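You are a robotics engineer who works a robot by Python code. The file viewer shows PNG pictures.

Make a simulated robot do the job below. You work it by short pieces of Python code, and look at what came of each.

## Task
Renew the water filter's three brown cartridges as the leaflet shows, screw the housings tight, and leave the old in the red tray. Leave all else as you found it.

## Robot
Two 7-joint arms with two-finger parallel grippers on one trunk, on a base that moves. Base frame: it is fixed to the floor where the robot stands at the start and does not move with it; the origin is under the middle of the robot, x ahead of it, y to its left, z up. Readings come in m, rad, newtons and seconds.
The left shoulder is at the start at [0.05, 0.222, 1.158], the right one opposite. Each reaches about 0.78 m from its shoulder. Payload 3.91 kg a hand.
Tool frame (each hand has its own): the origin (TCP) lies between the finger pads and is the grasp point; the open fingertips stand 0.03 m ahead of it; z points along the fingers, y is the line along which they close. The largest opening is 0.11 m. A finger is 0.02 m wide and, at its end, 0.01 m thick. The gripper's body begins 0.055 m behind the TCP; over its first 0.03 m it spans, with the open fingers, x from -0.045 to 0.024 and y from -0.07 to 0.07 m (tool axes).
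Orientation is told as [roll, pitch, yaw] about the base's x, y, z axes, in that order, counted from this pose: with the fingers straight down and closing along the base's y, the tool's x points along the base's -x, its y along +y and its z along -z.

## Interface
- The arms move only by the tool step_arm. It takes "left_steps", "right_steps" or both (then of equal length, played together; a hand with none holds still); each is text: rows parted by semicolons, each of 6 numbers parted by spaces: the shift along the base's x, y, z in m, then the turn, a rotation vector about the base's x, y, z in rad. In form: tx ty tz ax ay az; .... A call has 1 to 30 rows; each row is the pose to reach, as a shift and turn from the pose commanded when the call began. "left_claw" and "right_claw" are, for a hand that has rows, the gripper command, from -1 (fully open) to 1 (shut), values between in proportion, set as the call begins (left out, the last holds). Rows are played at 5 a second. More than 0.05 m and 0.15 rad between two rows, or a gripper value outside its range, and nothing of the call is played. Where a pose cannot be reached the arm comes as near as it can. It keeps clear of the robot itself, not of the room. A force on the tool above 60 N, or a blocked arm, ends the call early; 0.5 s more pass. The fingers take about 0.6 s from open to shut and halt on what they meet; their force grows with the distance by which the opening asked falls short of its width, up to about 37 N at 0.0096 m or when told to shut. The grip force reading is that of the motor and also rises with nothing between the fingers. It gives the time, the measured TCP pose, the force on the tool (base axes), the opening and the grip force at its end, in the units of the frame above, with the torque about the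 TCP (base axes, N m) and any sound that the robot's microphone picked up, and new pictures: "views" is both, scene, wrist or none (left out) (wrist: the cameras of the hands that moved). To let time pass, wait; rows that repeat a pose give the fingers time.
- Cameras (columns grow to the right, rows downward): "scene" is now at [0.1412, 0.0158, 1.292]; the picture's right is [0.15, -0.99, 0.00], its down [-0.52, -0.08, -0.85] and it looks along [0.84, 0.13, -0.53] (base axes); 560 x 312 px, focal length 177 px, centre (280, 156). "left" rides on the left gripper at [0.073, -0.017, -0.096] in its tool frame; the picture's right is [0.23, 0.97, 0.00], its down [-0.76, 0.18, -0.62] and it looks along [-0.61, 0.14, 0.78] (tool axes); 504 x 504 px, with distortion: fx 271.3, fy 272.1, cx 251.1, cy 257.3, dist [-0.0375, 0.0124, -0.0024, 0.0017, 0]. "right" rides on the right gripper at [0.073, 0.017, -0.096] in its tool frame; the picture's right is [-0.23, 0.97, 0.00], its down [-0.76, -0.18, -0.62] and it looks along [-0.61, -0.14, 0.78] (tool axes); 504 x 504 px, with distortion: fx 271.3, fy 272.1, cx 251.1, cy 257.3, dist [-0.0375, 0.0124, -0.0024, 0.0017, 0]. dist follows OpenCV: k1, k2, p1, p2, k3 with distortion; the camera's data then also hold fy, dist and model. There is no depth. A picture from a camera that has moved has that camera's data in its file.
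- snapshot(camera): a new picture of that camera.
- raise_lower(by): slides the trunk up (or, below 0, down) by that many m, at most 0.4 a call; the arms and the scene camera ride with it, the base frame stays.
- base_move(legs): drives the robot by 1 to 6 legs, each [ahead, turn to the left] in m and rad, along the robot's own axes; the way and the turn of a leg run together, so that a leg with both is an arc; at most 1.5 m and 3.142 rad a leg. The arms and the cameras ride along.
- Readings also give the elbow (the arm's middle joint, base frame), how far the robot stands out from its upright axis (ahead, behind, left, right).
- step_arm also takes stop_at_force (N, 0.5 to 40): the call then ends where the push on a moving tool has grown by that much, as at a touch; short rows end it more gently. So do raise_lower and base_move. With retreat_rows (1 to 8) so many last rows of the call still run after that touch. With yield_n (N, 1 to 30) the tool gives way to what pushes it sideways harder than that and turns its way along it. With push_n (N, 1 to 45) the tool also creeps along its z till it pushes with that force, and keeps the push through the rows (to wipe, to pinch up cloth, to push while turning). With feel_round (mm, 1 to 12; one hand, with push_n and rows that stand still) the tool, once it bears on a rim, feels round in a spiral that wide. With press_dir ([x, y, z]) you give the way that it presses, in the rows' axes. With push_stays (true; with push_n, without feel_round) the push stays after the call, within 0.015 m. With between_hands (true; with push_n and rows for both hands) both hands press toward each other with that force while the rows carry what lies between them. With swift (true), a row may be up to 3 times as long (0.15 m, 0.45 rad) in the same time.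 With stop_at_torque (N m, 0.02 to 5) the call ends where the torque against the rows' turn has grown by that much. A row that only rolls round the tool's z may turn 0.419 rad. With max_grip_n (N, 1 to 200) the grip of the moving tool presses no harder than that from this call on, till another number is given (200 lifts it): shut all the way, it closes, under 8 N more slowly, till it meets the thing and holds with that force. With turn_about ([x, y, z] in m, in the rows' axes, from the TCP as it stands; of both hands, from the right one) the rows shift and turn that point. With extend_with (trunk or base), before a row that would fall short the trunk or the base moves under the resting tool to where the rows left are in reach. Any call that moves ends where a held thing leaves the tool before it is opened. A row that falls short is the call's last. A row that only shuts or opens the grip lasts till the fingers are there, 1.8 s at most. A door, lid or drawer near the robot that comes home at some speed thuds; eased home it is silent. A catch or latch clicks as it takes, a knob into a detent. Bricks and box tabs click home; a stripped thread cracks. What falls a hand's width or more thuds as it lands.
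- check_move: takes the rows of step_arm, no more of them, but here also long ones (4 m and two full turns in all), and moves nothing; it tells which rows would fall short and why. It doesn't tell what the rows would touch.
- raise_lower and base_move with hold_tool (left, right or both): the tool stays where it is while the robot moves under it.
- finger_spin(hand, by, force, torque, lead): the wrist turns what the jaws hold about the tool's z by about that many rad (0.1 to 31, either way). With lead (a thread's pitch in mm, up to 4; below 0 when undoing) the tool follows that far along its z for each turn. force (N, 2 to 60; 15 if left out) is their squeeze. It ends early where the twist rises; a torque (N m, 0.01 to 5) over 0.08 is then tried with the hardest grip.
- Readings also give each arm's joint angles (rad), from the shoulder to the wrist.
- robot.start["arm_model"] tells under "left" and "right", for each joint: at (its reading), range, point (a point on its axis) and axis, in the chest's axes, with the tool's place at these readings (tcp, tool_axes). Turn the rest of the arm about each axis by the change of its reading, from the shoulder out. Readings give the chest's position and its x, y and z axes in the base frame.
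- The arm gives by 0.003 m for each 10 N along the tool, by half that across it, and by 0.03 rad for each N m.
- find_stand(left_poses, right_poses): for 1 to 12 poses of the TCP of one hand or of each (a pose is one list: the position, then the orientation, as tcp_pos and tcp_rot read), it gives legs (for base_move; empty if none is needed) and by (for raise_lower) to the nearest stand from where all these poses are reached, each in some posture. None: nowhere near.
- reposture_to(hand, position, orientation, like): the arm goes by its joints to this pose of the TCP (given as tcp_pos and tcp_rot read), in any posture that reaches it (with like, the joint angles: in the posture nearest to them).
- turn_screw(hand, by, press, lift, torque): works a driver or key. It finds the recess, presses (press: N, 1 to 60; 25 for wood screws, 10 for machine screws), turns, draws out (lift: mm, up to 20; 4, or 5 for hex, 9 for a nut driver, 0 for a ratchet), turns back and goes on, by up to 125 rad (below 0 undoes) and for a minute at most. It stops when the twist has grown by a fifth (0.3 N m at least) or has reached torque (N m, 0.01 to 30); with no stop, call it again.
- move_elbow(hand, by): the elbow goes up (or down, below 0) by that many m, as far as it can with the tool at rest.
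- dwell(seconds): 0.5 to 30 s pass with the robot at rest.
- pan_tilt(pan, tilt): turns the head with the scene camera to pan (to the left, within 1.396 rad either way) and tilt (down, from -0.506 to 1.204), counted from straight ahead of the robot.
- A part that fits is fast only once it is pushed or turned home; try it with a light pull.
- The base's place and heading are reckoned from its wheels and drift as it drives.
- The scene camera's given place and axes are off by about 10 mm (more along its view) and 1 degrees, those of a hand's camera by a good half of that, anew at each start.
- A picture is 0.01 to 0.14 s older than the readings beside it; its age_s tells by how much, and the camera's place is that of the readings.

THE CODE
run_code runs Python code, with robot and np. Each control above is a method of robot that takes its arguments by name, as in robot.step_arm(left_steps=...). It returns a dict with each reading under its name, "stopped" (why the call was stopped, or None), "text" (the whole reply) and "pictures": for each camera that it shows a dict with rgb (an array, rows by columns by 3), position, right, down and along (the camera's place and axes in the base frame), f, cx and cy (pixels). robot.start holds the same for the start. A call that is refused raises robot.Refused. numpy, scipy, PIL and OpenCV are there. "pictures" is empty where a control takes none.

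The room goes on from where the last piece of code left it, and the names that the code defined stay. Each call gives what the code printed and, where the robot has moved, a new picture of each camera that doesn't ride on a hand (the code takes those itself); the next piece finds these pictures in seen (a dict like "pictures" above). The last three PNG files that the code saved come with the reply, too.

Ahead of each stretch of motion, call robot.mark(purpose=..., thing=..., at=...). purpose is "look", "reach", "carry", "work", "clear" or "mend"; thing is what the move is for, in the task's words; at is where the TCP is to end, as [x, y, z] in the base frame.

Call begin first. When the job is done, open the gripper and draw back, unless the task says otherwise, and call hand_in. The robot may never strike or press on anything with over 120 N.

Request:
begin()

```text
The code runs in /workdir/runs/start0.
time: 0.0
left_tcp_pos: [0.3675, 0.2654, 1.0932]
left_tcp_rot: [0.001, 0.0, -0.001]
left_force: [1.1, -0.4, 1.3]
left_wrist_torque: [0.01, 0.0, 0.0]
left_finger_gap: 0.11
left_finger_force: 0.0
left_joint angles: [-0.422, 2.264, 0.593, 2.026, -0.979, 1.36, -2.402]
left_elbow: [0.1463, 0.4432, 1.3343]
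right_tcp_pos: [0.3972, -0.0646, 1.1353]
right_tcp_rot: [0.001, 0.002, -0.001]
right_force: [0.5, -0.7, -0.8]
right_wrist_torque: [-0.05, -0.03, -0.03]
right_finger_gap: 0.1101
right_finger_force: 0.0
right_joint angles: [1.749, 0.401, -1.229, 1.698, -1.34, 1.951, -1.773]
right_elbow: [0.3233, -0.3203, 1.2153]
trunk travel left (down, up): [-0.4, 0.082]
robot x, y, heading: [0.0, 0.0021, 0.002]
stands out: [0.443, 0.293, 0.519, 0.387]
chest position: [-0.0003, -0.0007, 1.1575]
chest axes: [[1.0, 0.0, 0.0], [0.0, 1.0, 0.0], [0.0, 0.0, 1.0]]
head pan, tilt: [0.155, 0.559]
at 0 s; pictures: scene
```

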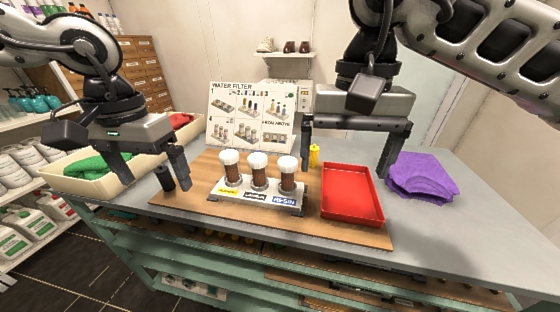

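```python
from PIL import Image
import cv2
print(robot.start.keys())
print(robot.start['arm_model'])
def save(p,name,scale=1,crop=None):
    im=Image.fromarray(p['rgb'])
    if crop: im=im.crop(crop)
    if scale!=1: im=im.resize((int(im.width*scale),int(im.height*scale)),Image.LANCZOS)
    im.save(name)
S={}
for c in ['scene','left','right']:
    r=robot.snapshot(camera=c)
    print(r.keys())
    p=r['pictures'][c]; S[c]=p
    print({k:v for k,v in p.items() if k!='rgb'})
save(S['scene'],'s.png',3)
save(S['left'],'l.png',2)
save(S['right'],'r.png',2)
```

```text
dict_keys(['stopped', 'text', 'time', 'left_tcp_pos', 'left_tcp_rot', 'left_force', 'left_wrist_torque', 'left_finger_gap', 'left_finger_force', 'left_joint angles', 'left_elbow', 'right_tcp_pos', 'right_tcp_rot', 'right_force', 'right_wrist_torque', 'right_finger_gap', 'right_finger_force', 'right_joint angles', 'right_elbow', 'trunk travel left (down, up)', 'robot x, y, heading', 'stands out', 'chest position', 'chest axes', 'head pan, tilt', 'pictures', 'arm_model'])
{'left': {'at': [-0.42254, 2.26352, 0.59289, 2.02615, -0.97843, 1.35979, -2.40227], 'range': [[-1.15192, 2.96706], [-0.40143, 2.56563], [-2.56563, 2.56563], [0.03491, 2.51327], [-2.86234, 2.86234], [-2.00713, 2.00713], [-3.00197, 3.00197]], 'point': [[0.05, 0.1578, 0.0], [0.05, 0.2222, 0.0], [0.0734, 0.2909, 0.052], [0.1466, 0.4441, 0.1744], [0.2261, 0.3941, 0.166], [0.3676, 0.265, 0.125], [0.3676, 0.265, 0.07]], 'axis': [[0.0, -1.0, 0.0], [0.912, 0.0, -0.4101], [-0.262, -0.7695, -0.5825], [0.2478, 0.5297, -0.8112], [-0.7225, 0.6589, 0.2095], [0.6738, 0.7389, 0.0001], [0.0, -0.0001, 1.0]], 'slides': [False, False, False, False, False, False, False], 'tcp': [0.3676, 0.265, -0.065], 'tool_axes': [[-1.0, 0.0001, 0.0], [0.0001, 1.0, 0.0001], [0.0, 0.0001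, -1.0]]}, 'right': {'at': [1.74865, 0.40177, -1.22819, 1.69786, -1.34076, 1.95128, -1.77256], 'range': [[-1.15192, 2.96706], [-0.40143, 2.56563], [-2.56563, 2.56563], [0.03491, 2.51327], [-2.86234, 2.86234], [-2.00713, 2.00713], [-3.00197, 3.00197]], 'point': [[0.05, -0.1578, 0.0], [0.05, -0.2222, 0.0], [0.1309, -0.2572, 0.0145], [0.3256, -0.3213, 0.0564], [0.3615, -0.243, 0.0949], [0.3979, -0.0649, 0.1677], [0.3979, -0.0649, 0.1127]], 'axis': [[0.0, -1.0, 0.0], [0.1768, 0.0, -0.9842], [0.9058, -0.3911, 0.1628], [-0.2959, -0.3092, 0.9038], [0.186, 0.9094, 0.372], [-0.9797, 0.2003, 0.0001], [0.0001, 0.0007, -1.0]], 'slides': [False, False, False, False, False, False, False], 'tcp': [0.3979, -0.0648, -0.0223], 'tool_axes': [[-1.0, -0.0001, -0.0001], [-0.0001, 1.0, 0.0007], [0.0001, 0.0007, -1.0]]}}
dict_keys(['stopped', 'text', 'taken', 'pictures'])
{'position': array([0.1412, 0.0158, 1.292 ]), 'right': array([ 0.154 , -0.9881,  0.    ]), 'down': array([-0.5238, -0.0817, -0.8479]), 'along': array([ 0.8378,  0.1306, -0.5302]), 'f': 176.6, 'cx': 280.0, 'cy': 156.0, 'age_s': 0.103}
dict_keys(['stopped', 'text', 'taken', 'pictures'])
{'position': array([0.2956, 0.2473, 1.1887]), 'right': array([-0.2277,  0.9738, -0.0014]), 'down': array([0.7612, 0.1789, 0.6233]), 'along': array([ 0.6072,  0.1409, -0.7819]), 'f': 271.3, 'cx': 251.1, 'cy': 257.3, 'fy': 272.1, 'dist': array([-0.0375,  0.0124, -0.0024,  0.0017,  0.    ]), 'model': 'radial', 'age_s': 0.124}
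dict_keys(['stopped', 'text', 'taken', 'pictures'])
{'position': array([ 0.325 , -0.0488,  1.2301]), 'right': array([2.266e-01, 9.740e-01, 3.000e-04]), 'down': array([ 0.7616, -0.1774,  0.6233]), 'along': array([ 0.6072, -0.1411, -0.7819]), 'f': 271.3, 'cx': 251.1, 'cy': 257.3, 'fy': 272.1, 'dist': array([-0.0375,  0.0124, -0.0024,  0.0017,  0.    ]), 'model': 'radial', 'age_s': 0.098}
at 0 s; pictures: s.png, l.png, r.png
```

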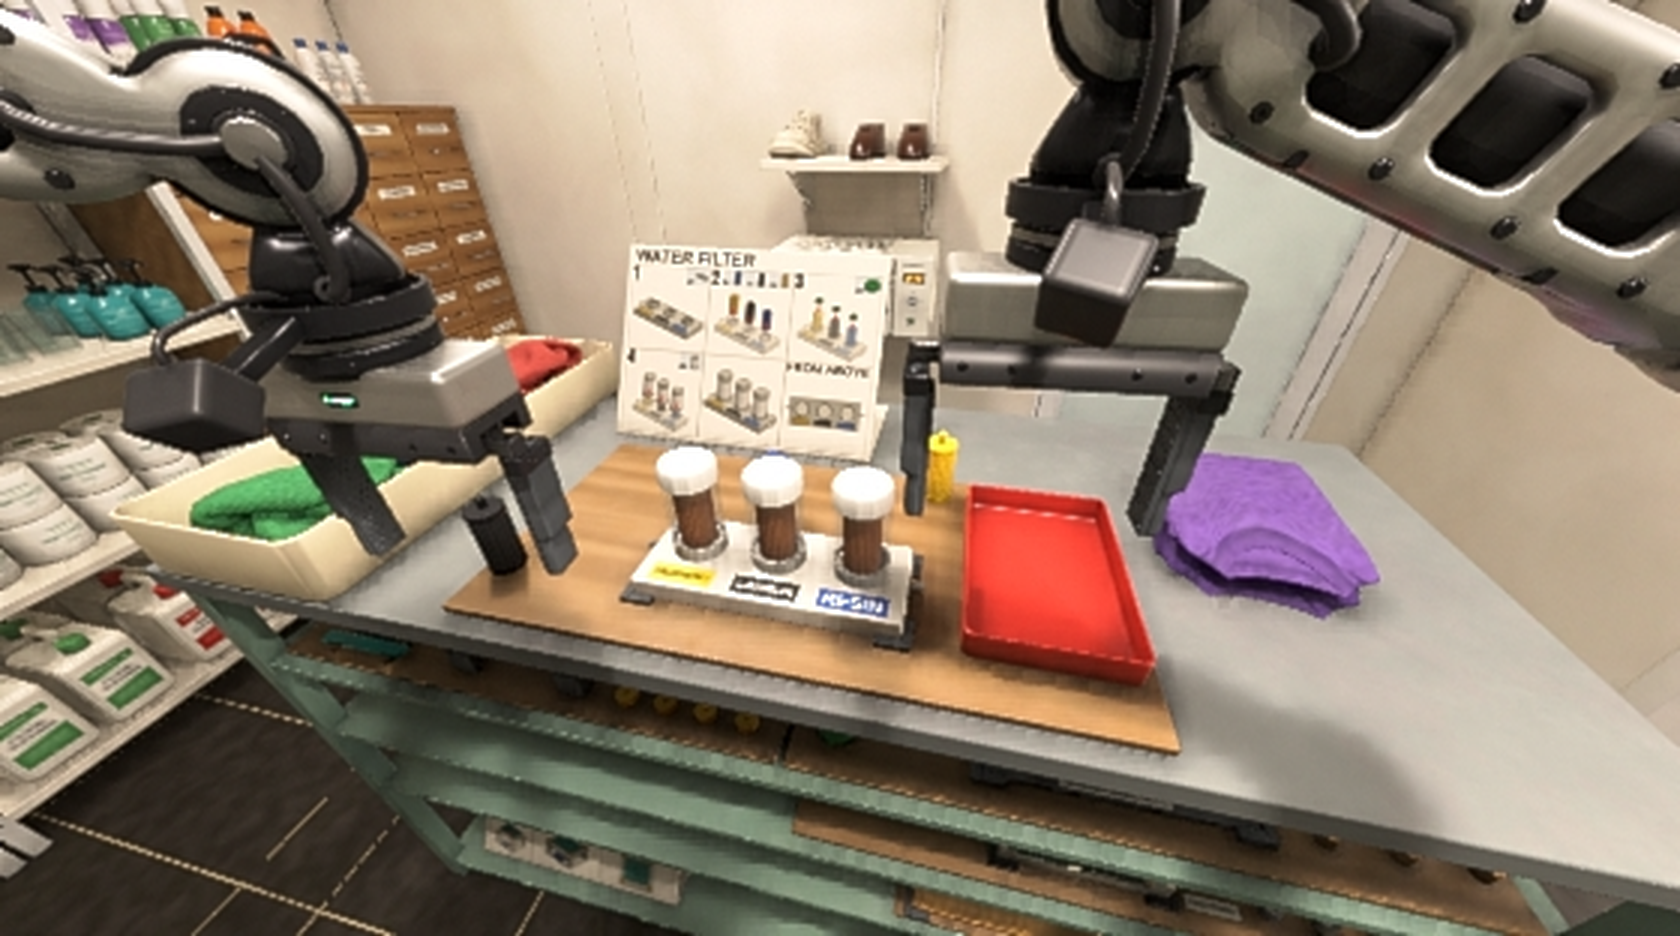

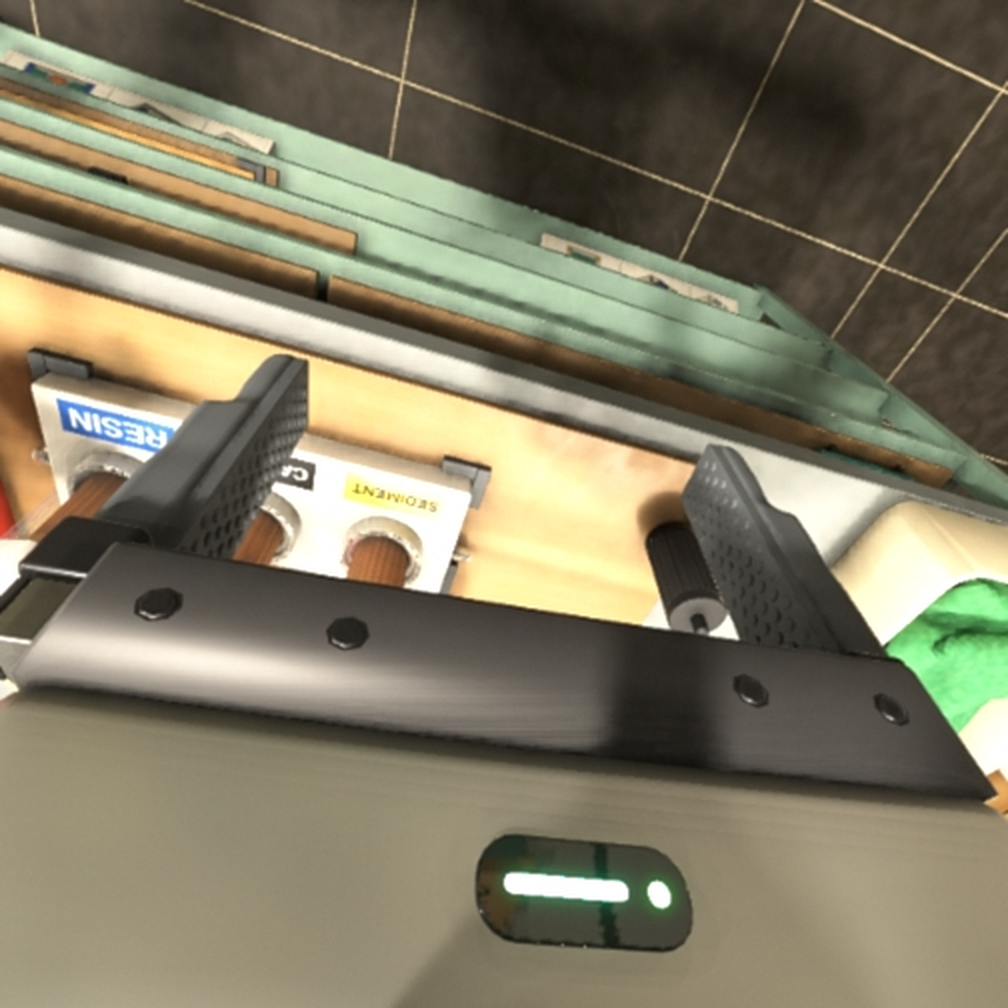

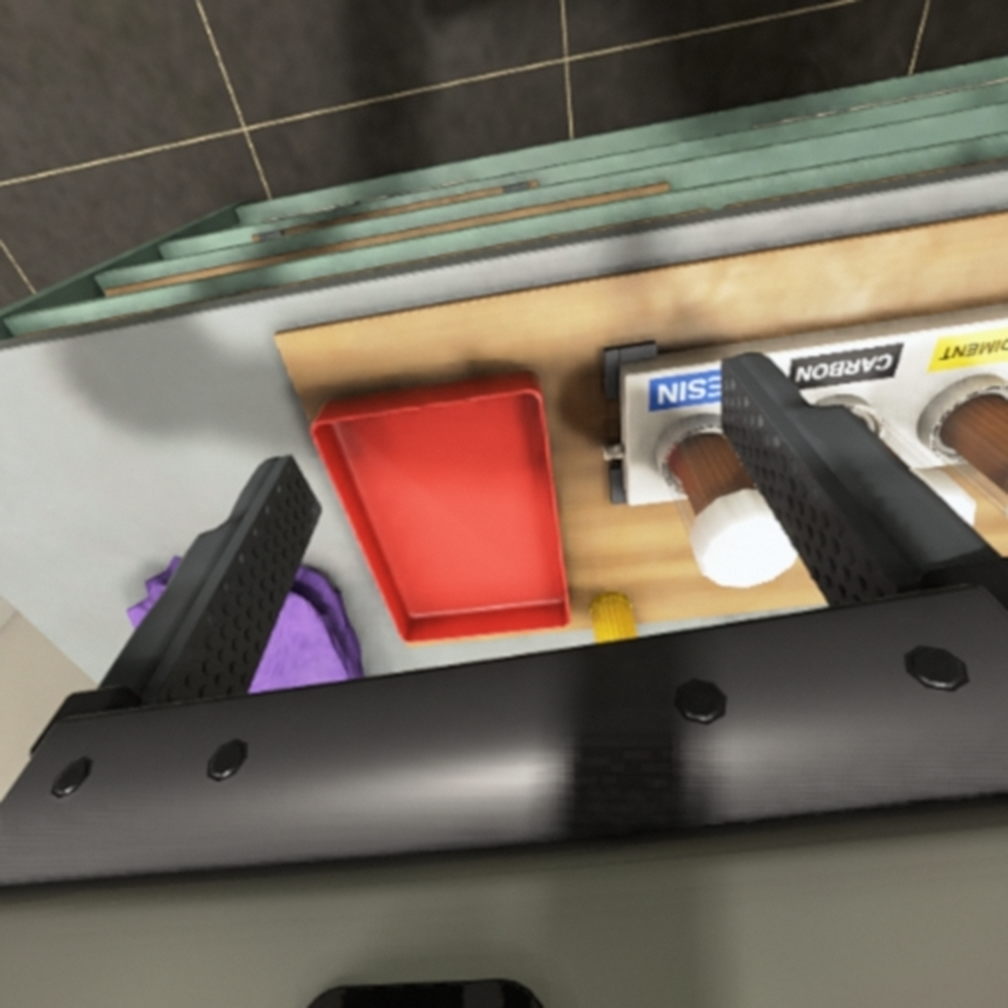

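```python
ims=[robot.snapshot(camera='scene')['pictures']['scene']['rgb'].astype(float) for i in range(6)]
print(np.abs(ims[0]-ims[1]).mean())
m=np.mean(ims,0).astype(np.uint8)
Image.fromarray(m).crop((195,72,315,162)).resize((1440,1080),Image.BICUBIC).save('a.png')
Image.fromarray(m).crop((140,135,400,255)).resize((1560,720),Image.BICUBIC).save('b.png')
```

```text
0.8542296245421246
at 0 s; pictures: a.png, b.png
```

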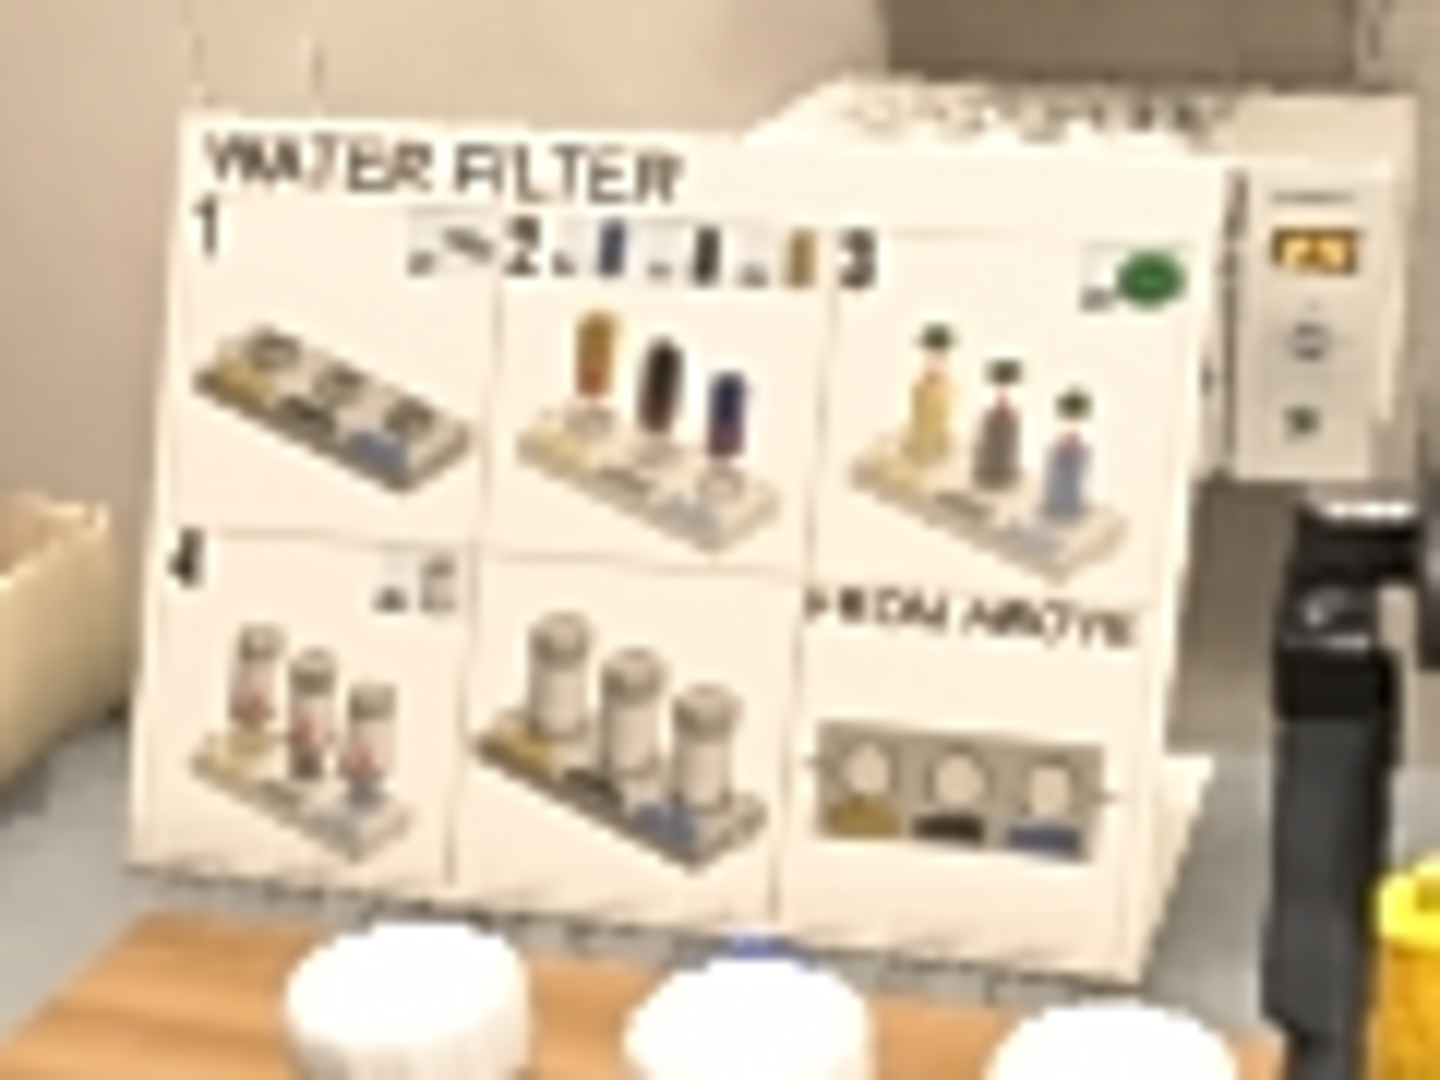

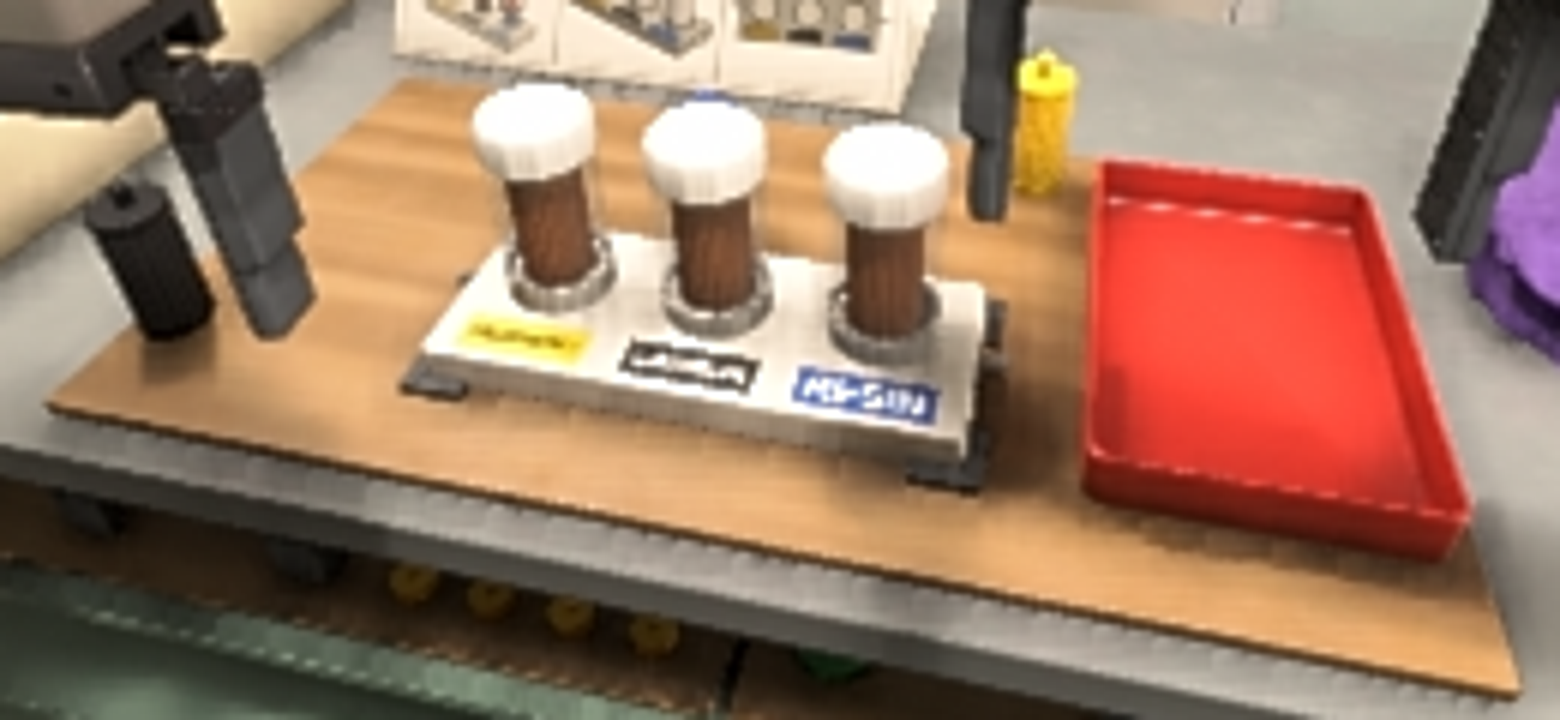

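```python
def ray(p,u,v):
    if 'dist' in p:
        K=np.array([[p['f'],0,p['cx']],[0,p['fy'],p['cy']],[0,0,1]])
        x,y=cv2.undistortPoints(np.array([[[u,v]]],float),K,np.array(p['dist']))[0,0]
    else:
        x=(u-p['cx'])/p['f']; y=(v-p['cy'])/p['f']
    d=np.array(p['along'])+x*np.array(p['right'])+y*np.array(p['down'])
    return np.array(p['position']),d/np.linalg.norm(d)
def proj(p,X):
    X=np.atleast_2d(X)-p['position']
    c=np.stack([X@p['right'],X@p['down'],X@p['along']],1)
    if 'dist' in p:
        K=np.array([[p['f'],0,p['cx']],[0,p['fy'],p['cy']],[0,0,1]])
        return cv2.projectPoints(c,np.zeros(3),np.zeros(3),K,np.array(p['dist']))[0][:,0]
    return np.stack([c[:,0]/c[:,2]*p['f']+p['cx'],c[:,1]/c[:,2]*p['f']+p['cy']],1)
def tri(*obs):
    A=np.zeros((3,3));b=np.zeros(3);R=[]
    for p,u,v in obs:
        o,d=ray(p,u,v);M=np.eye(3)-np.outer(d,d);A+=M;b+=M@o;R.append((o,M))
    X=np.linalg.solve(A,b)
    return X.round(4),[round(float(np.linalg.norm(M@(X-o))),4) for o,M in R]
def onz(p,u,v,z):
    o,d=ray(p,u,v);return (o+d*(z-o[2])/d[2]).round(4)
sc,L,Rr=S['scene'],S['left'],S['right']
print('board corner',tri((sc,1178/3,750/3),(Rr,276/2,333/2)))
print('resin cap top',tri((sc,863/3,483/3),(Rr,744/2,548/2)))
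print('resin label',tri((sc,853/3,603/3),(Rr,(700)/2,390/2),(L,118/2,425/2)))
print('sed label',tri((sc,682/3,575/3),(L,395/2,497/2)))
print('carbon label',tri((sc,765/3,588/3),(Rr,846/2,367/2)))
print('plate corner',tri((sc,902/3,621/3),(Rr,625/2,366/2),(L,32/2,384/2)))
print('black top',tri((sc,482/3,503/3),(L,698/2,615/2)))
print('tray near left rim',tri((sc,963/3,635/3),(Rr,541/2,392/2)))
print('tray near right rim',tri((sc,1154/3,663/3),(Rr,312/2,425/2)))
print('tray far left rim',tri((sc,970/3,485/3),(Rr,569/2,626/2)))
print('tray far right rim',tri((sc,1103/3,498/3),(Rr,405/2,641/2)))
print('yellow base',tri((sc,940/3,497/3),(Rr,611/2,606/2)))
```

```text
board corner (array([ 0.4138, -0.2143,  0.886 ]), [0.0047, 0.0047])
resin cap top (array([0.5807, 0.0537, 0.9892]), [0.0109, 0.0109])
resin label (array([0.5119, 0.0519, 0.8962]), [0.0096, 0.0081, 0.0027])
sed label (array([0.4995, 0.2287, 0.9269]), [0.0009, 0.0009])
carbon label (array([0.5276, 0.1513, 0.8847]), [0.0072, 0.0072])
plate corner (array([0.4903, 0.0048, 0.8974]), [0.0098, 0.011, 0.0019])
black top (array([0.4593, 0.3768, 1.0251]), [0.0001, 0.0001])
tray near left rim (array([ 0.4925, -0.0533,  0.8933]), [0.0074, 0.0074])
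tray near right rim (array([ 0.4633, -0.2009,  0.9247]), [0.0045, 0.0045])
tray far left rim (array([ 0.7055, -0.068 ,  0.921 ]), [0.0091, 0.0091])
tray far right rim (array([ 0.6067, -0.1802,  0.9885]), [0.0041, 0.0041])
yellow base (array([ 0.7338, -0.0315,  0.8803]), [0.0056, 0.0056])
at 0 s; pictures: none, as the robot has not moved
```

```python
zb=0.885
for n,(u,v) in dict(black=(505,565),yellow=(940,497),boardNL=(445,607),boardNR=(1178,750),boardFL=(628,445),leafL=(617,432),leafR=(867,458),tabNL=(150,570),tabN=(1680,885)).items():
    print(n,onz(sc,u/3,v/3,zb))
print('R foot',onz(Rr,120,101.5,0.0),onz(Rr,120,101.5,0.1),'L foot',onz(L,757/2,285/2,0),onz(L,757/2,285/2,0.1))
print('edge R',[onz(Rr,u/2,v/2,zb) for u,v in [(0,350),(500,266),(1000,178)]])
print('edge L',[onz(L,u/2,v/2,zb) for u,v in [(0,225),(500,385),(900,480)]])
print('board L',[onz(L,u/2,v/2,zb) for u,v in [(0,265),(680,460)]], 'black base L',onz(L,672/2,535/2,zb))
print('blue top',[onz(sc,140+706/6,135+97/6,z) for z in (0.95,0.96,0.97)])
print(robot.find_stand(left_poses=[[0.55,0.23,1.0,0,0,0],[0.55,0.055,1.0,0,0,0],[0.55,-0.1,0.94,0,0,0],[0.73,-0.03,0.94,0,0,0],[0.5,0.39,0.94,0,0,0]])['text'])
print(robot.find_stand(left_poses=[[0.55,0.23,1.0,0,0,0],[0.55,0.055,1.0,0,0,0],[0.55,-0.1,0.94,0,0,0],[0.5,0.39,0.94,0,0,0]])['text'])
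print(robot.find_stand(left_poses=[[0.55,0.23,1.0,0,0,0],[0.55,0.055,1.0,0,0,0],[0.73,-0.03,0.94,0,-0.6,-0.3],[0.5,0.39,0.94,0,0,0]])['text'])
```

```text
black [0.5239 0.4555 0.885 ]
yellow [ 0.7328 -0.0268  0.885 ]
boardNL [0.4578 0.4732 0.885 ]
boardNR [ 0.4137 -0.2095  0.885 ]
boardFL [0.8002 0.4526 0.885 ]
leafL [0.8376 0.4912 0.885 ]
leafR [0.8184 0.0805 0.885 ]
tabNL [0.456  0.8385 0.885 ]
tabN [ 0.3688 -0.4941  0.885 ]
R foot [ 0.3824 -0.6053  0.    ] [ 0.3777 -0.5601  0.1   ] L foot [0.4952 0.8441 0.    ] [0.4785 0.7939 0.1   ]
edge R [array([ 0.3804, -0.4081,  0.885 ]), array([ 0.408 , -0.0695,  0.885 ]), array([0.425 , 0.2104, 0.885 ])]
edge L [array([0.4068, 0.0071, 0.885 ]), array([0.4349, 0.2781, 0.885 ]), array([0.4396, 0.5623, 0.885 ])]
board L [array([4.279e-01, 5.000e-04, 8.850e-01]), array([0.4595, 0.4064, 0.885 ])] black base L [0.5216 0.4286 0.885 ]
blue top [array([0.7029, 0.1897, 0.95  ]), array([0.6865, 0.1846, 0.96  ]), array([0.67  , 0.1795, 0.97  ])]
legs: [[0.075, 0.0], [0.0, -1.047]]
by: 0.0
legs: [[0.0, -0.785], [0.1061, 0.0], [0.0, 0.524]]
by: 0.0
legs: [[0.0, -0.785], [0.1061, 0.0], [0.0, 0.524]]
by: 0.0
at 0 s; pictures: scene
```

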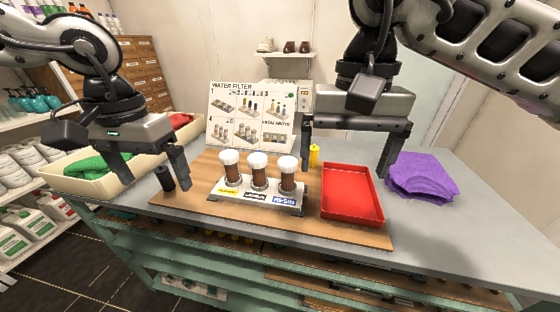

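```python
from scipy.spatial.transform import Rotation as Rot
R0=np.diag([-1.,1,-1])
ST=dict(robot.start)
def upd(r):
    global ST
    for k,v in r.items():
        if k not in('pictures','text'): ST[k]=v
    return r
def Rm(rpy): return Rot.from_euler('xyz',rpy).as_matrix()@R0
def pose(h): return np.array(ST[h+'_tcp_pos'],float),Rm(ST[h+'_tcp_rot'])
PICS={}
def snap(c,name,n=1):
    ps=[robot.snapshot(camera=c)['pictures'][c] for i in range(n)]
    p=dict(ps[0]); p['rgb']=np.mean([q['rgb'] for q in ps],0).round().astype(np.uint8)
    p['cam']=c; p['st']={k:v for k,v in ST.items() if k!='arm_model'}
    PICS[name]=p; return p
for c in ['scene','left','right']: snap(c,c[0]+'0',3)
robot.mark(purpose='reach',thing='water filter',at=[0.4475,0.2654,1.0932])
r=upd(robot.base_move(legs=[[0.08,0.0]]))
print(r['text'])
for c in ['scene','left','right']: snap(c,c[0]+'1',3)
save(PICS['s1'],'s.png',3);save(PICS['l1'],'l.png',2);save(PICS['r1'],'r.png',2)
```

```text
time: 1.5
left_tcp_pos: [0.45, 0.2649, 1.0939]
left_tcp_rot: [0.001, 0.0, 0.001]
left_force: [-0.1, 0.5, -0.5]
left_wrist_torque: [0.0, 0.01, 0.04]
left_finger_gap: 0.11
left_finger_force: 0.1
left_joint angles: [-0.422, 2.264, 0.593, 2.026, -0.979, 1.36, -2.402]
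left_elbow: [0.2309, 0.4444, 1.3325]
right_tcp_pos: [0.4805, -0.0644, 1.1357]
right_tcp_rot: [0.001, 0.002, 0.001]
right_force: [-0.7, 0.4, 0.0]
right_wrist_torque: [-0.02, 0.0, -0.04]
right_finger_gap: 0.1101
right_finger_force: 0.0
right_joint angles: [1.749, 0.401, -1.229, 1.698, -1.34, 1.951, -1.773]
right_elbow: [0.4074, -0.3234, 1.212]
trunk travel left (down, up): [-0.4, 0.082]
robot x, y, heading: [0.0806, -0.0002, -0.003]
stands out: [0.443, 0.293, 0.519, 0.387]
chest position: [0.0817, 0.0003, 1.1575]
chest axes: [[1.0, 0.0012, 0.0003], [-0.0012, 1.0, 0.0], [-0.0003, 0.0, 1.0]]
head pan, tilt: [0.155, 0.559]
at 2 s; pictures: scene, s.png, l.png, r.png
```

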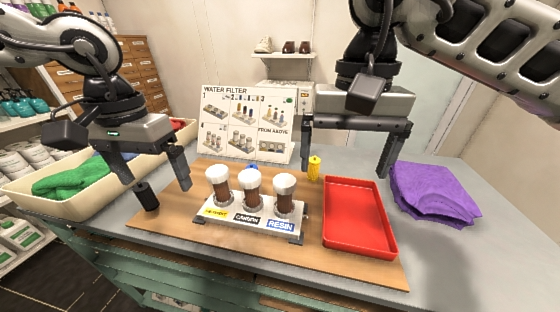

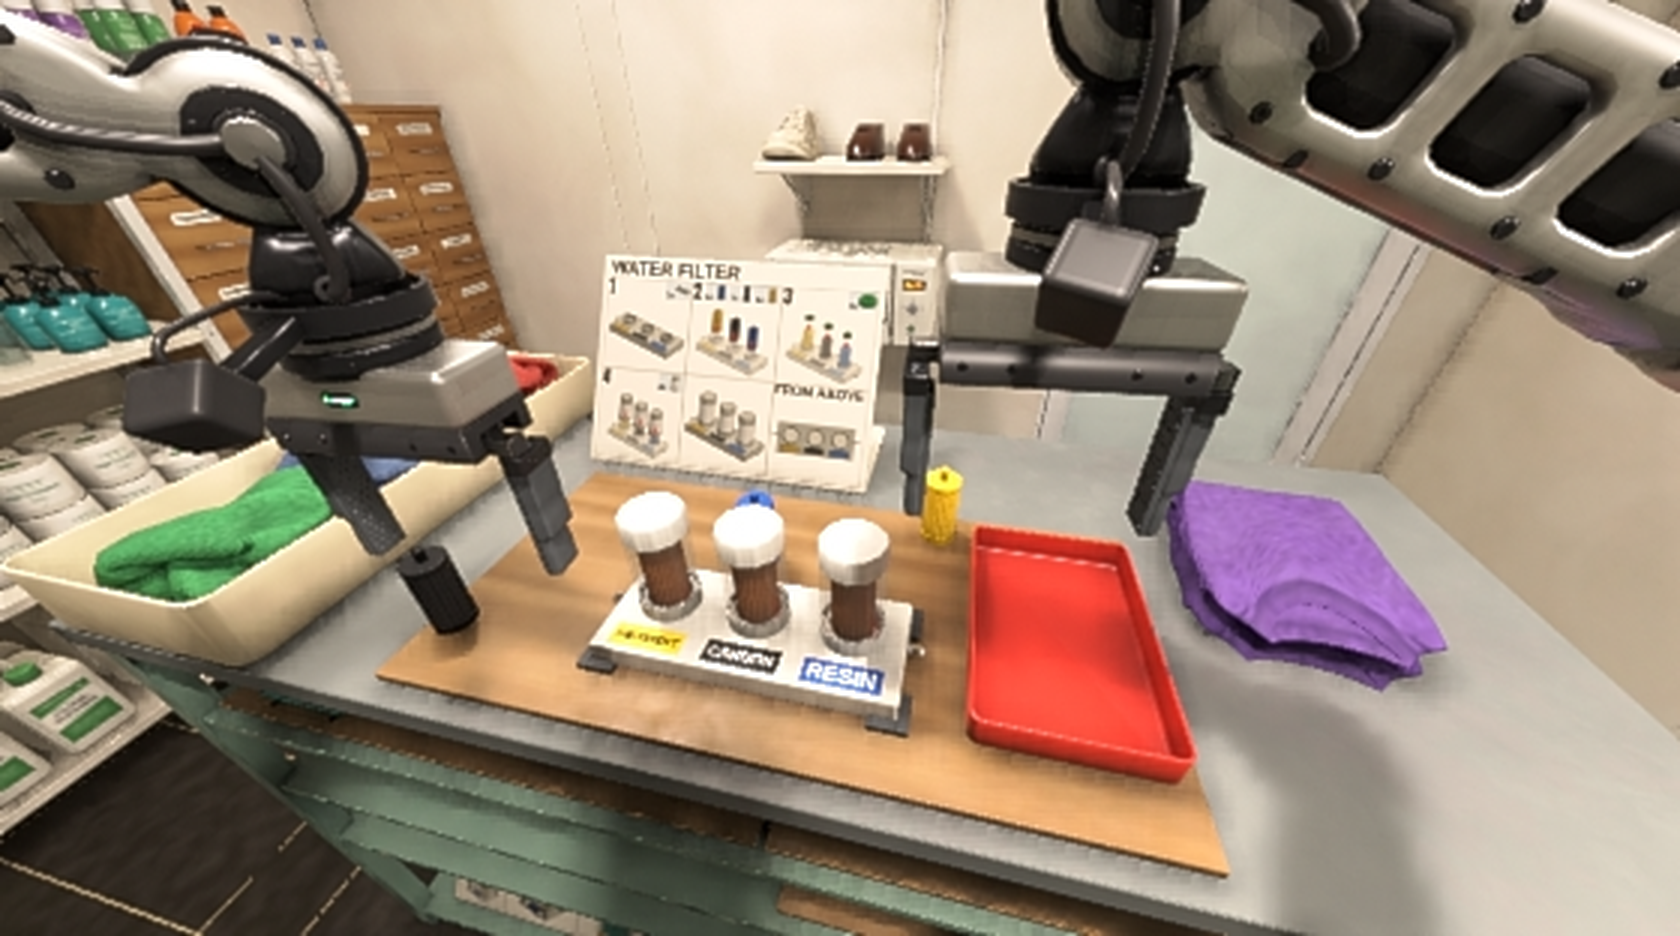

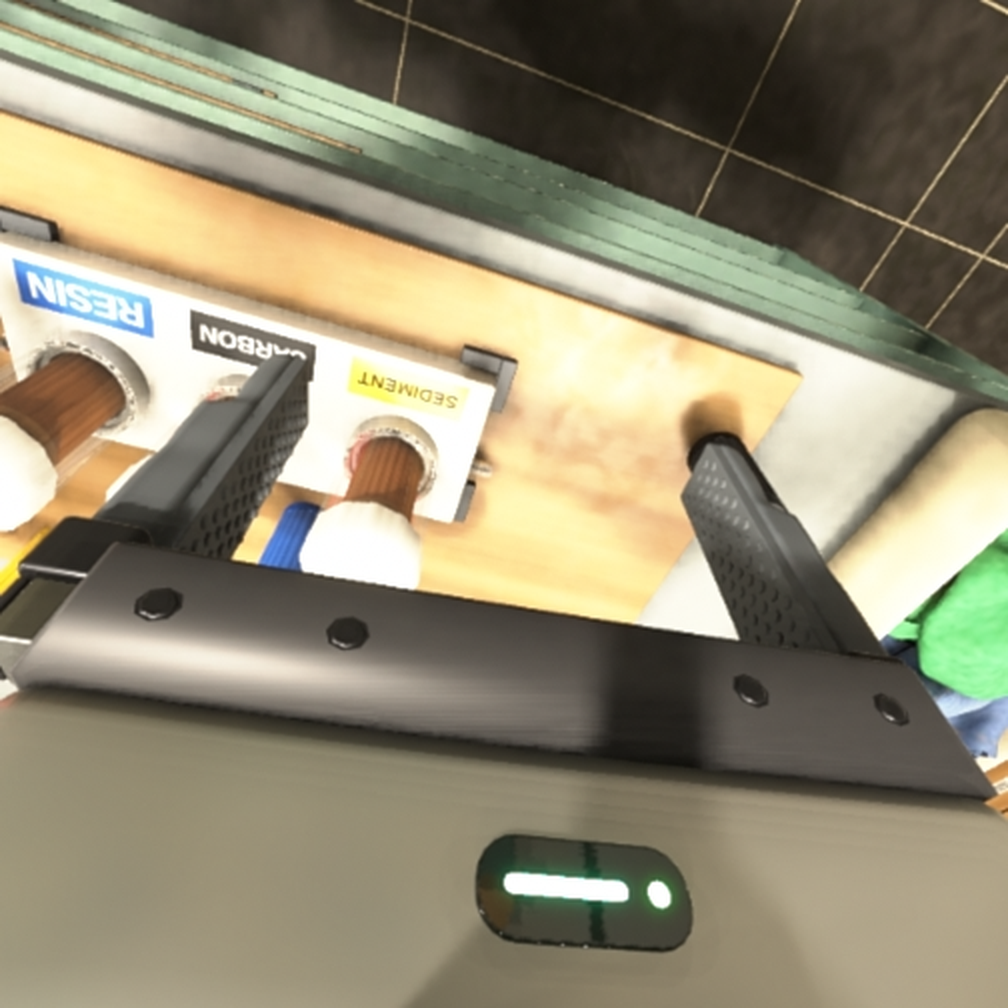

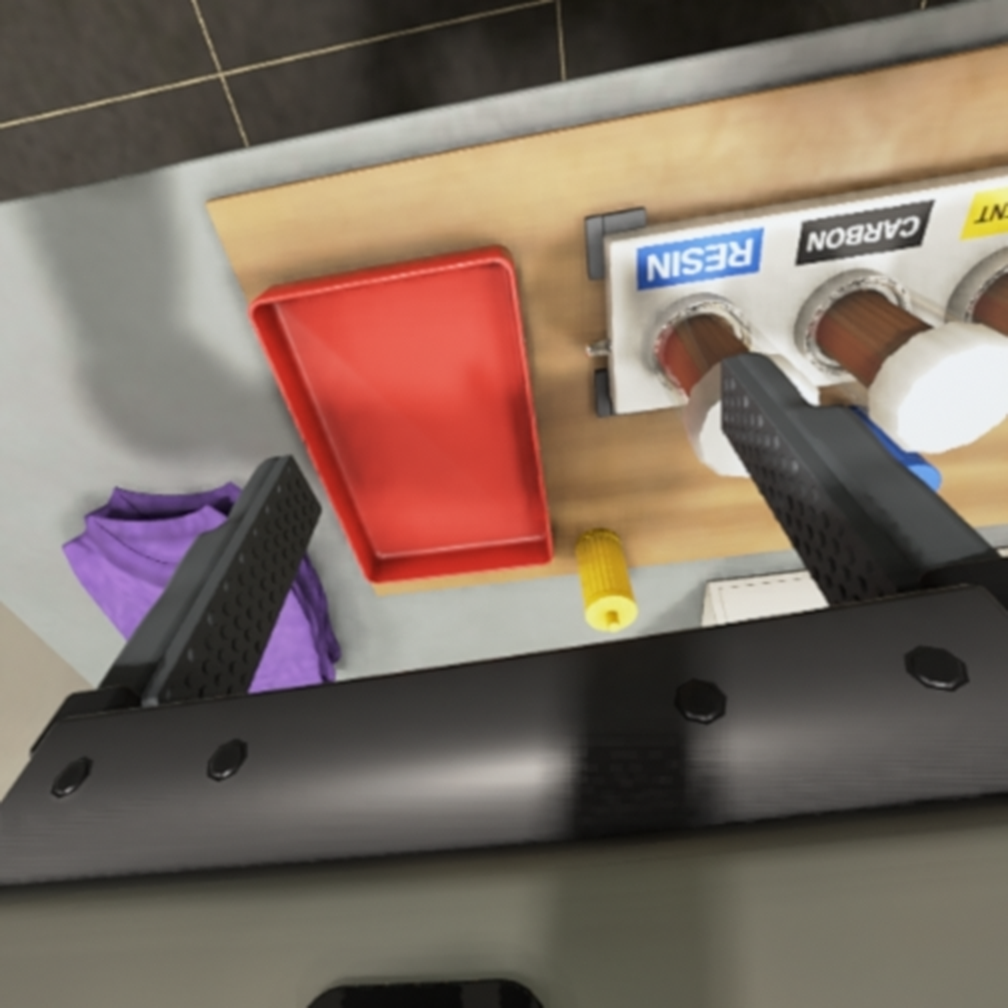

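```python
from scipy.optimize import least_squares
OBS=[]
def add(pic,sc_,d):
    for k,(u,v) in d.items(): OBS.append((pic,k,u/sc_,v/sc_,0.5))
add('r1',2,dict(RNR=(637,248),RNL=(763,228),RFL=(760,271),RFR=(637,290),CNR=(802,222),CNL=(935,200),CFL=(922,245),CFR=(795,266),SNR=(975,193),SFR=(960,238),BNR=(208,202),Ytop=(611,612),brR=(586,217),PFR=(615,414)))
add('r0',2,dict(RNR=(650,380),RFR=(649,412),CNR=(792,360),CNL=(903,343),CFL=(894,376),SNR=(939,338),SFR=(928,371),BNR=(276,333),PFR=(629,505),brR=(604,350)))
add('l1',2,dict(RNR=(13,260),RNL=(150,296),RFL=(154,337),RFR=(22,304),CNR=(190,310),CFR=(191,349),CNL=(316,344),CFL=(313,381),SNR=(353,358),SNL=(470,391),SFL=(463,425),SFR=(348,393),BNL=(803,376),PFL=(454,521)))
add('l0',2,dict(RNR=(57,399),RFR=(64,431),CNL=(315,463),CFL=(312,489),SNR=(348,475),SNL=(446,493),SFL=(441,517),SFR=(344,500),Ktop=(698,615)))
add('s1',3,dict(RFL=(805,658),RFR=(884,672),RNR=(881,696),RNL=(798,680),CFL=(708,640),CFR=(782,653),CNR=(776,677),CNL=(698,662),SFL=(619,623),SFR=(688,635),SNR=(678,657),SNL=(607,644),BNR=(1228,873),BNL=(378,676),Ytop=(944,478),Ktop=(422,558),PFR=(913,604),BFL=(594,474)))
add('s0',3,dict(RFL=(820,589),RFR=(890,598),RNR=(887,619),RNL=(816,608),BNR=(1178,750),BNL=(445,607),Ytop=(943,440),Ktop=(483,506),BFL=(628,445)))
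CAL={c:np.zeros(6) for c in['scene','left','right']}; ODO=np.zeros(3)
def corr(p,cal=None,odo=None,old=False):
    cal=CAL[p['cam']] if cal is None else cal
    A=np.stack([p['right'],p['down'],p['along']],1)
    U,_,Vt=np.linalg.svd(A);A=U@Vt
    pos=p['position']+A@cal[:3]; A=A@Rot.from_rotvec(cal[3:]).as_matrix()
    if old:
        odo=ODO if odo is None else odo
        Z=Rot.from_rotvec([0,0,odo[2]]).as_matrix(); pos=Z@pos+[odo[0],odo[1],0]; A=Z@A
    q=dict(p);q.update(position=pos,right=A[:,0],down=A[:,1],along=A[:,2]);return q
def P(n): return corr(PICS[n],old=n in('s0','l0','r0'))
PT={}
def ba(extra=None,verbose=True):
    global ODO
    names=sorted({o[1] for o in OBS}); names=[n for n in names if sum(o[1]==n for o in OBS)>1]
    obs=[o for o in OBS if o[1] in names]
    X0=[tri(*[(P(o[0]),o[2],o[3]) for o in obs if o[1]==n])[0] for n in names]
    x0=np.r_[CAL['scene'],CAL['left'],CAL['right'],ODO,np.ravel(X0)]
    pics=sorted({o[0] for o in obs})
    idx={n:i for i,n in enumerate(names)}
    grp={pn:[o for o in obs if o[0]==pn] for pn in pics}
    def f(x,det=False):
        cal=dict(scene=x[:6],left=x[6:12],right=x[12:18]);odo=x[18:21];X=x[21:].reshape(-1,3)
        res=[];D={}
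        for pn in pics:
            q=corr(PICS[pn],cal[PICS[pn]['cam']],odo,pn in('s0','l0','r0'))
            g=grp[pn]
            e=proj(q,X[[idx[o[1]] for o in g]])-np.array([[o[2],o[3]] for o in g])
            D[pn]=(g,e)
            res.append((e/np.array([[o[4]] for o in g])).ravel())
        if det: return D
        res+=[x[:3]/[.007,.007,.012],x[3:6]/.012,x[6:9]/[.004,.004,.006],x[9:12]/.008,x[12:15]/[.004,.004,.006],x[15:18]/.008,odo/[.002,.002,.003]]
        lab=[idx[n] for n in names if n[0] in 'RCS' and len(n)==3 and n[1] in 'NF']
        res.append((X[lab,2]-X[lab,2].mean())/0.0003)
        bo=[idx[n] for n in names if n in('BNR','BNL','BFL')]
        res.append((X[bo,2]-X[bo,2].mean())/0.0005)
        if extra: res.append(extra(cal,{n:X[i] for n,i in idx.items()}))
        return np.concatenate(res)
    s=least_squares(f,x0,loss='soft_l1',x_scale=0.01)
    x=s.x
    CAL.update(scene=x[:6],left=x[6:12],right=x[12:18]);ODO=x[18:21]
    C=np.linalg.inv(s.J.T@s.J) if hasattr(s,'J') else np.linalg.inv(s.jac.T@s.jac)
    sd=np.sqrt(np.diag(C))
    for n,i in idx.items(): PT[n]=x[21+3*i:24+3*i]
    if verbose:
        for i,c in enumerate(CAL): print(c,CAL[c].round(4),sd[6*i:6*i+6].round(4))
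        print('odo',ODO.round(4))
        for n,i in idx.items(): print(n,PT[n].round(4),sd[21+3*i:24+3*i].round(4))
        for pn,(g,e) in f(x,True).items(): print(pn,'rms',np.sqrt((e**2).mean()).round(2),[(o[1],ee.round(1).tolist()) for o,ee in zip(g,e) if np.abs(ee).max()>1])
np.set_printoptions(suppress=True,linewidth=160)
ba()
s=PICS['s1']; Image.fromarray(s['rgb']).crop((190,78,305,170)).resize((1380,1104),Image.BICUBIC).save('a.png')
```

```text
scene [ 0.0165 -0.0037  0.0103 -0.0168  0.0033  0.0025] [0.0046 0.0051 0.0056 0.0093 0.0074 0.0056]
left [ 0.0014  0.0015 -0.004  -0.0012 -0.0031 -0.0064] [0.0039 0.0037 0.005  0.006  0.0057 0.006 ]
right [ 0.0001 -0.0039  0.0023 -0.0273 -0.0055 -0.0033] [0.0036 0.0043 0.0049 0.0074 0.0061 0.0057]
odo [-0.0005  0.0008 -0.0009]
BFL [0.8209 0.4503 0.8614] [0.012  0.0107 0.008 ]
BNL [0.4761 0.4726 0.8613] [0.0054 0.0081 0.008 ]
BNR [ 0.4282 -0.2364  0.8613] [0.005  0.0068 0.0079]
CFL [0.5391 0.1693 0.8904] [0.0055 0.0036 0.0072]
CFR [0.5353 0.0987 0.8904] [0.0054 0.0033 0.0072]
CNL [0.516  0.1704 0.8903] [0.0053 0.0035 0.0072]
CNR [0.5118 0.1004 0.8903] [0.0052 0.0033 0.0072]
Ktop [0.5405 0.4426 0.9471] [0.0073 0.008  0.0079]
PFR [ 0.6119 -0.0142  0.8894] [0.007  0.004  0.0086]
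RFL [0.5332 0.0783 0.8904] [0.0055 0.0033 0.0072]
RFR [0.5298 0.007  0.8903] [0.0054 0.0036 0.0072]
RNL [0.5097 0.079  0.8903] [0.0052 0.0033 0.0072]
RNR [0.5059 0.009  0.8902] [0.0052 0.0036 0.0072]
SFL [0.5458 0.262  0.8903] [0.0058 0.0045 0.0072]
SFR [0.5412 0.1909 0.8904] [0.0055 0.0037 0.0072]
SNL [0.5219 0.2615 0.8903] [0.0056 0.0045 0.0072]
SNR [0.5182 0.1921 0.8903] [0.0053 0.0037 0.0072]
Ytop [ 0.744  -0.0401  0.9561] [0.0142 0.0044 0.0116]
brR [ 0.4873 -0.0167  0.8698] [0.0052 0.0039 0.0083]
l0 rms 0.86 [('SNR', [-0.3, -1.7]), ('SNL', [0.9, 1.2]), ('SFL', [0.9, 2.2]), ('SFR', [-0.0, -1.1])]
l1 rms 0.52 [('SNL', [-0.7, -1.4]), ('SFL', [-0.5, -1.2])]
r0 rms 0.32 []
r1 rms 0.36 []
s0 rms 0.54 [('Ktop', [0.3, 1.0]), ('BFL', [-1.4, 0.1])]
s1 rms 0.4 [('Ktop', [-0.2, 1.4])]
at 2 s; pictures: a.png
```

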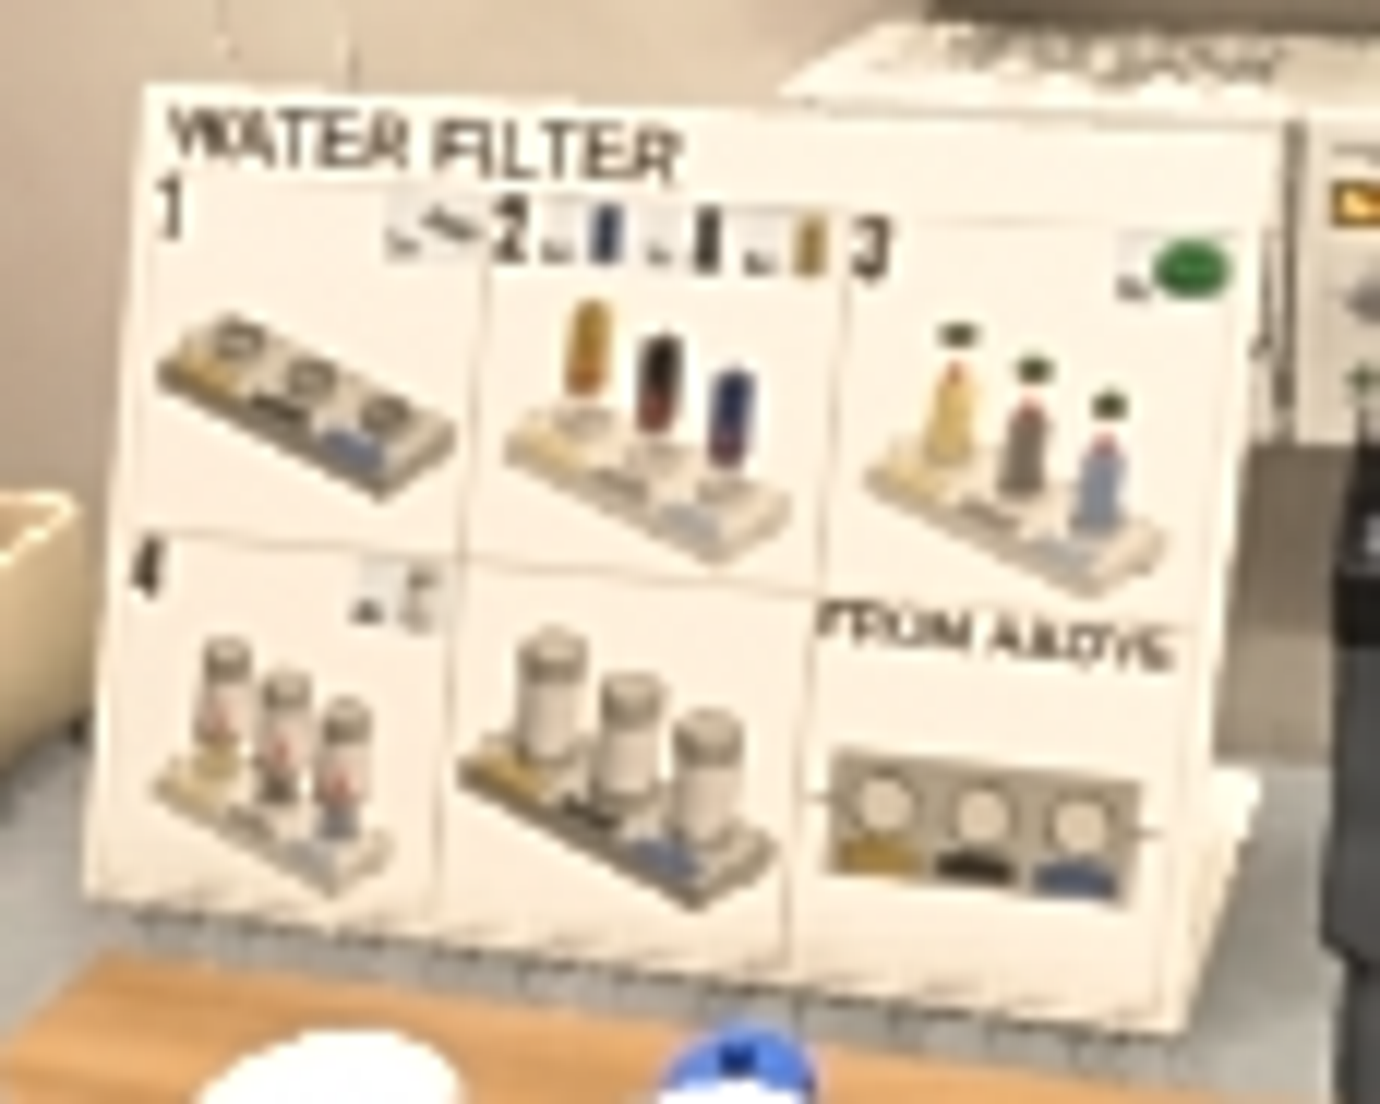

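```python
from PIL import ImageDraw
def zoom(p,box,s,name=None,pts=None,step=10,gamma=1.0,lines=None):
    a=p['rgb']
    if gamma!=1: a=(255*(a/255.)**gamma).astype(np.uint8)
    im=Image.fromarray(a).crop(box); im=im.resize((int(im.width*s),int(im.height*s)),Image.BICUBIC)
    d=ImageDraw.Draw(im)
    if step:
        for u in range((box[0]//step+1)*step,box[2],step):
            d.line([((u-box[0])*s,0),((u-box[0])*s,8)],fill=(255,0,255)); d.text(((u-box[0])*s+2,8),str(u),fill=(255,0,255))
        for v in range((box[1]//step+1)*step,box[3],step):
            d.line([(0,(v-box[1])*s),(8,(v-box[1])*s)],fill=(255,0,255)); d.text((10,(v-box[1])*s-4),str(v),fill=(255,0,255))
    if pts is not None:
        for u,v in pts:
            x,y=(u-box[0])*s,(v-box[1])*s; d.ellipse([x-1.5,y-1.5,x+1.5,y+1.5],fill=(255,0,255))
    if name: im.save(name)
    return im
def tile(ims,name,cols=2):
    w=max(i.width for i in ims);h=max(i.height for i in ims);rows=-(-len(ims)//cols)
    o=Image.new('RGB',(w*cols,h*rows))
    for k,i in enumerate(ims): o.paste(i,((k%cols)*w,(k//cols)*h))
    o.save(name)
def tpose(p):
    h=p['cam'];return np.array(p['st'][h+'_tcp_pos']),Rm(p['st'][h+'_tcp_rot'])
tips=np.array([[sx*.01,sy*.055,.03] for sx in(1,-1) for sy in(1,-1)])
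ims=[]
for n,boxes in (('l1',[(110,165,180,235),(320,205,390,275)]),('r1',[(110,210,180,280),(340,165,410,235)])):
    p=PICS[n];t,R=tpose(p);uv=proj(p,tips@R.T+t);uv2=proj(P(n),tips@R.T+t);print(uv.round(1).tolist(),uv2.round(1).tolist())
    print('cam in tool',(R.T@(p['position']-t)).round(4))
    for b in boxes: ims.append(zoom(p,b,8,pts=uv,gamma=0.7))
tile(ims,'a.png')
```

```text
[[353.5, 224.9], [144.2, 180.5], [338.0, 253.5], [144.6, 215.8]] [[349.5, 223.2], [145.9, 178.7], [334.4, 251.2], [146.1, 213.2]]
cam in tool [ 0.0729 -0.0163 -0.0949]
[[355.8, 178.1], [147.4, 222.5], [355.5, 213.5], [162.9, 251.1]] [[360.1, 177.1], [147.1, 221.5], [359.2, 213.0], [163.1, 250.0]]
cam in tool [ 0.0722  0.0172 -0.0961]
at 2 s; pictures: a.png
```

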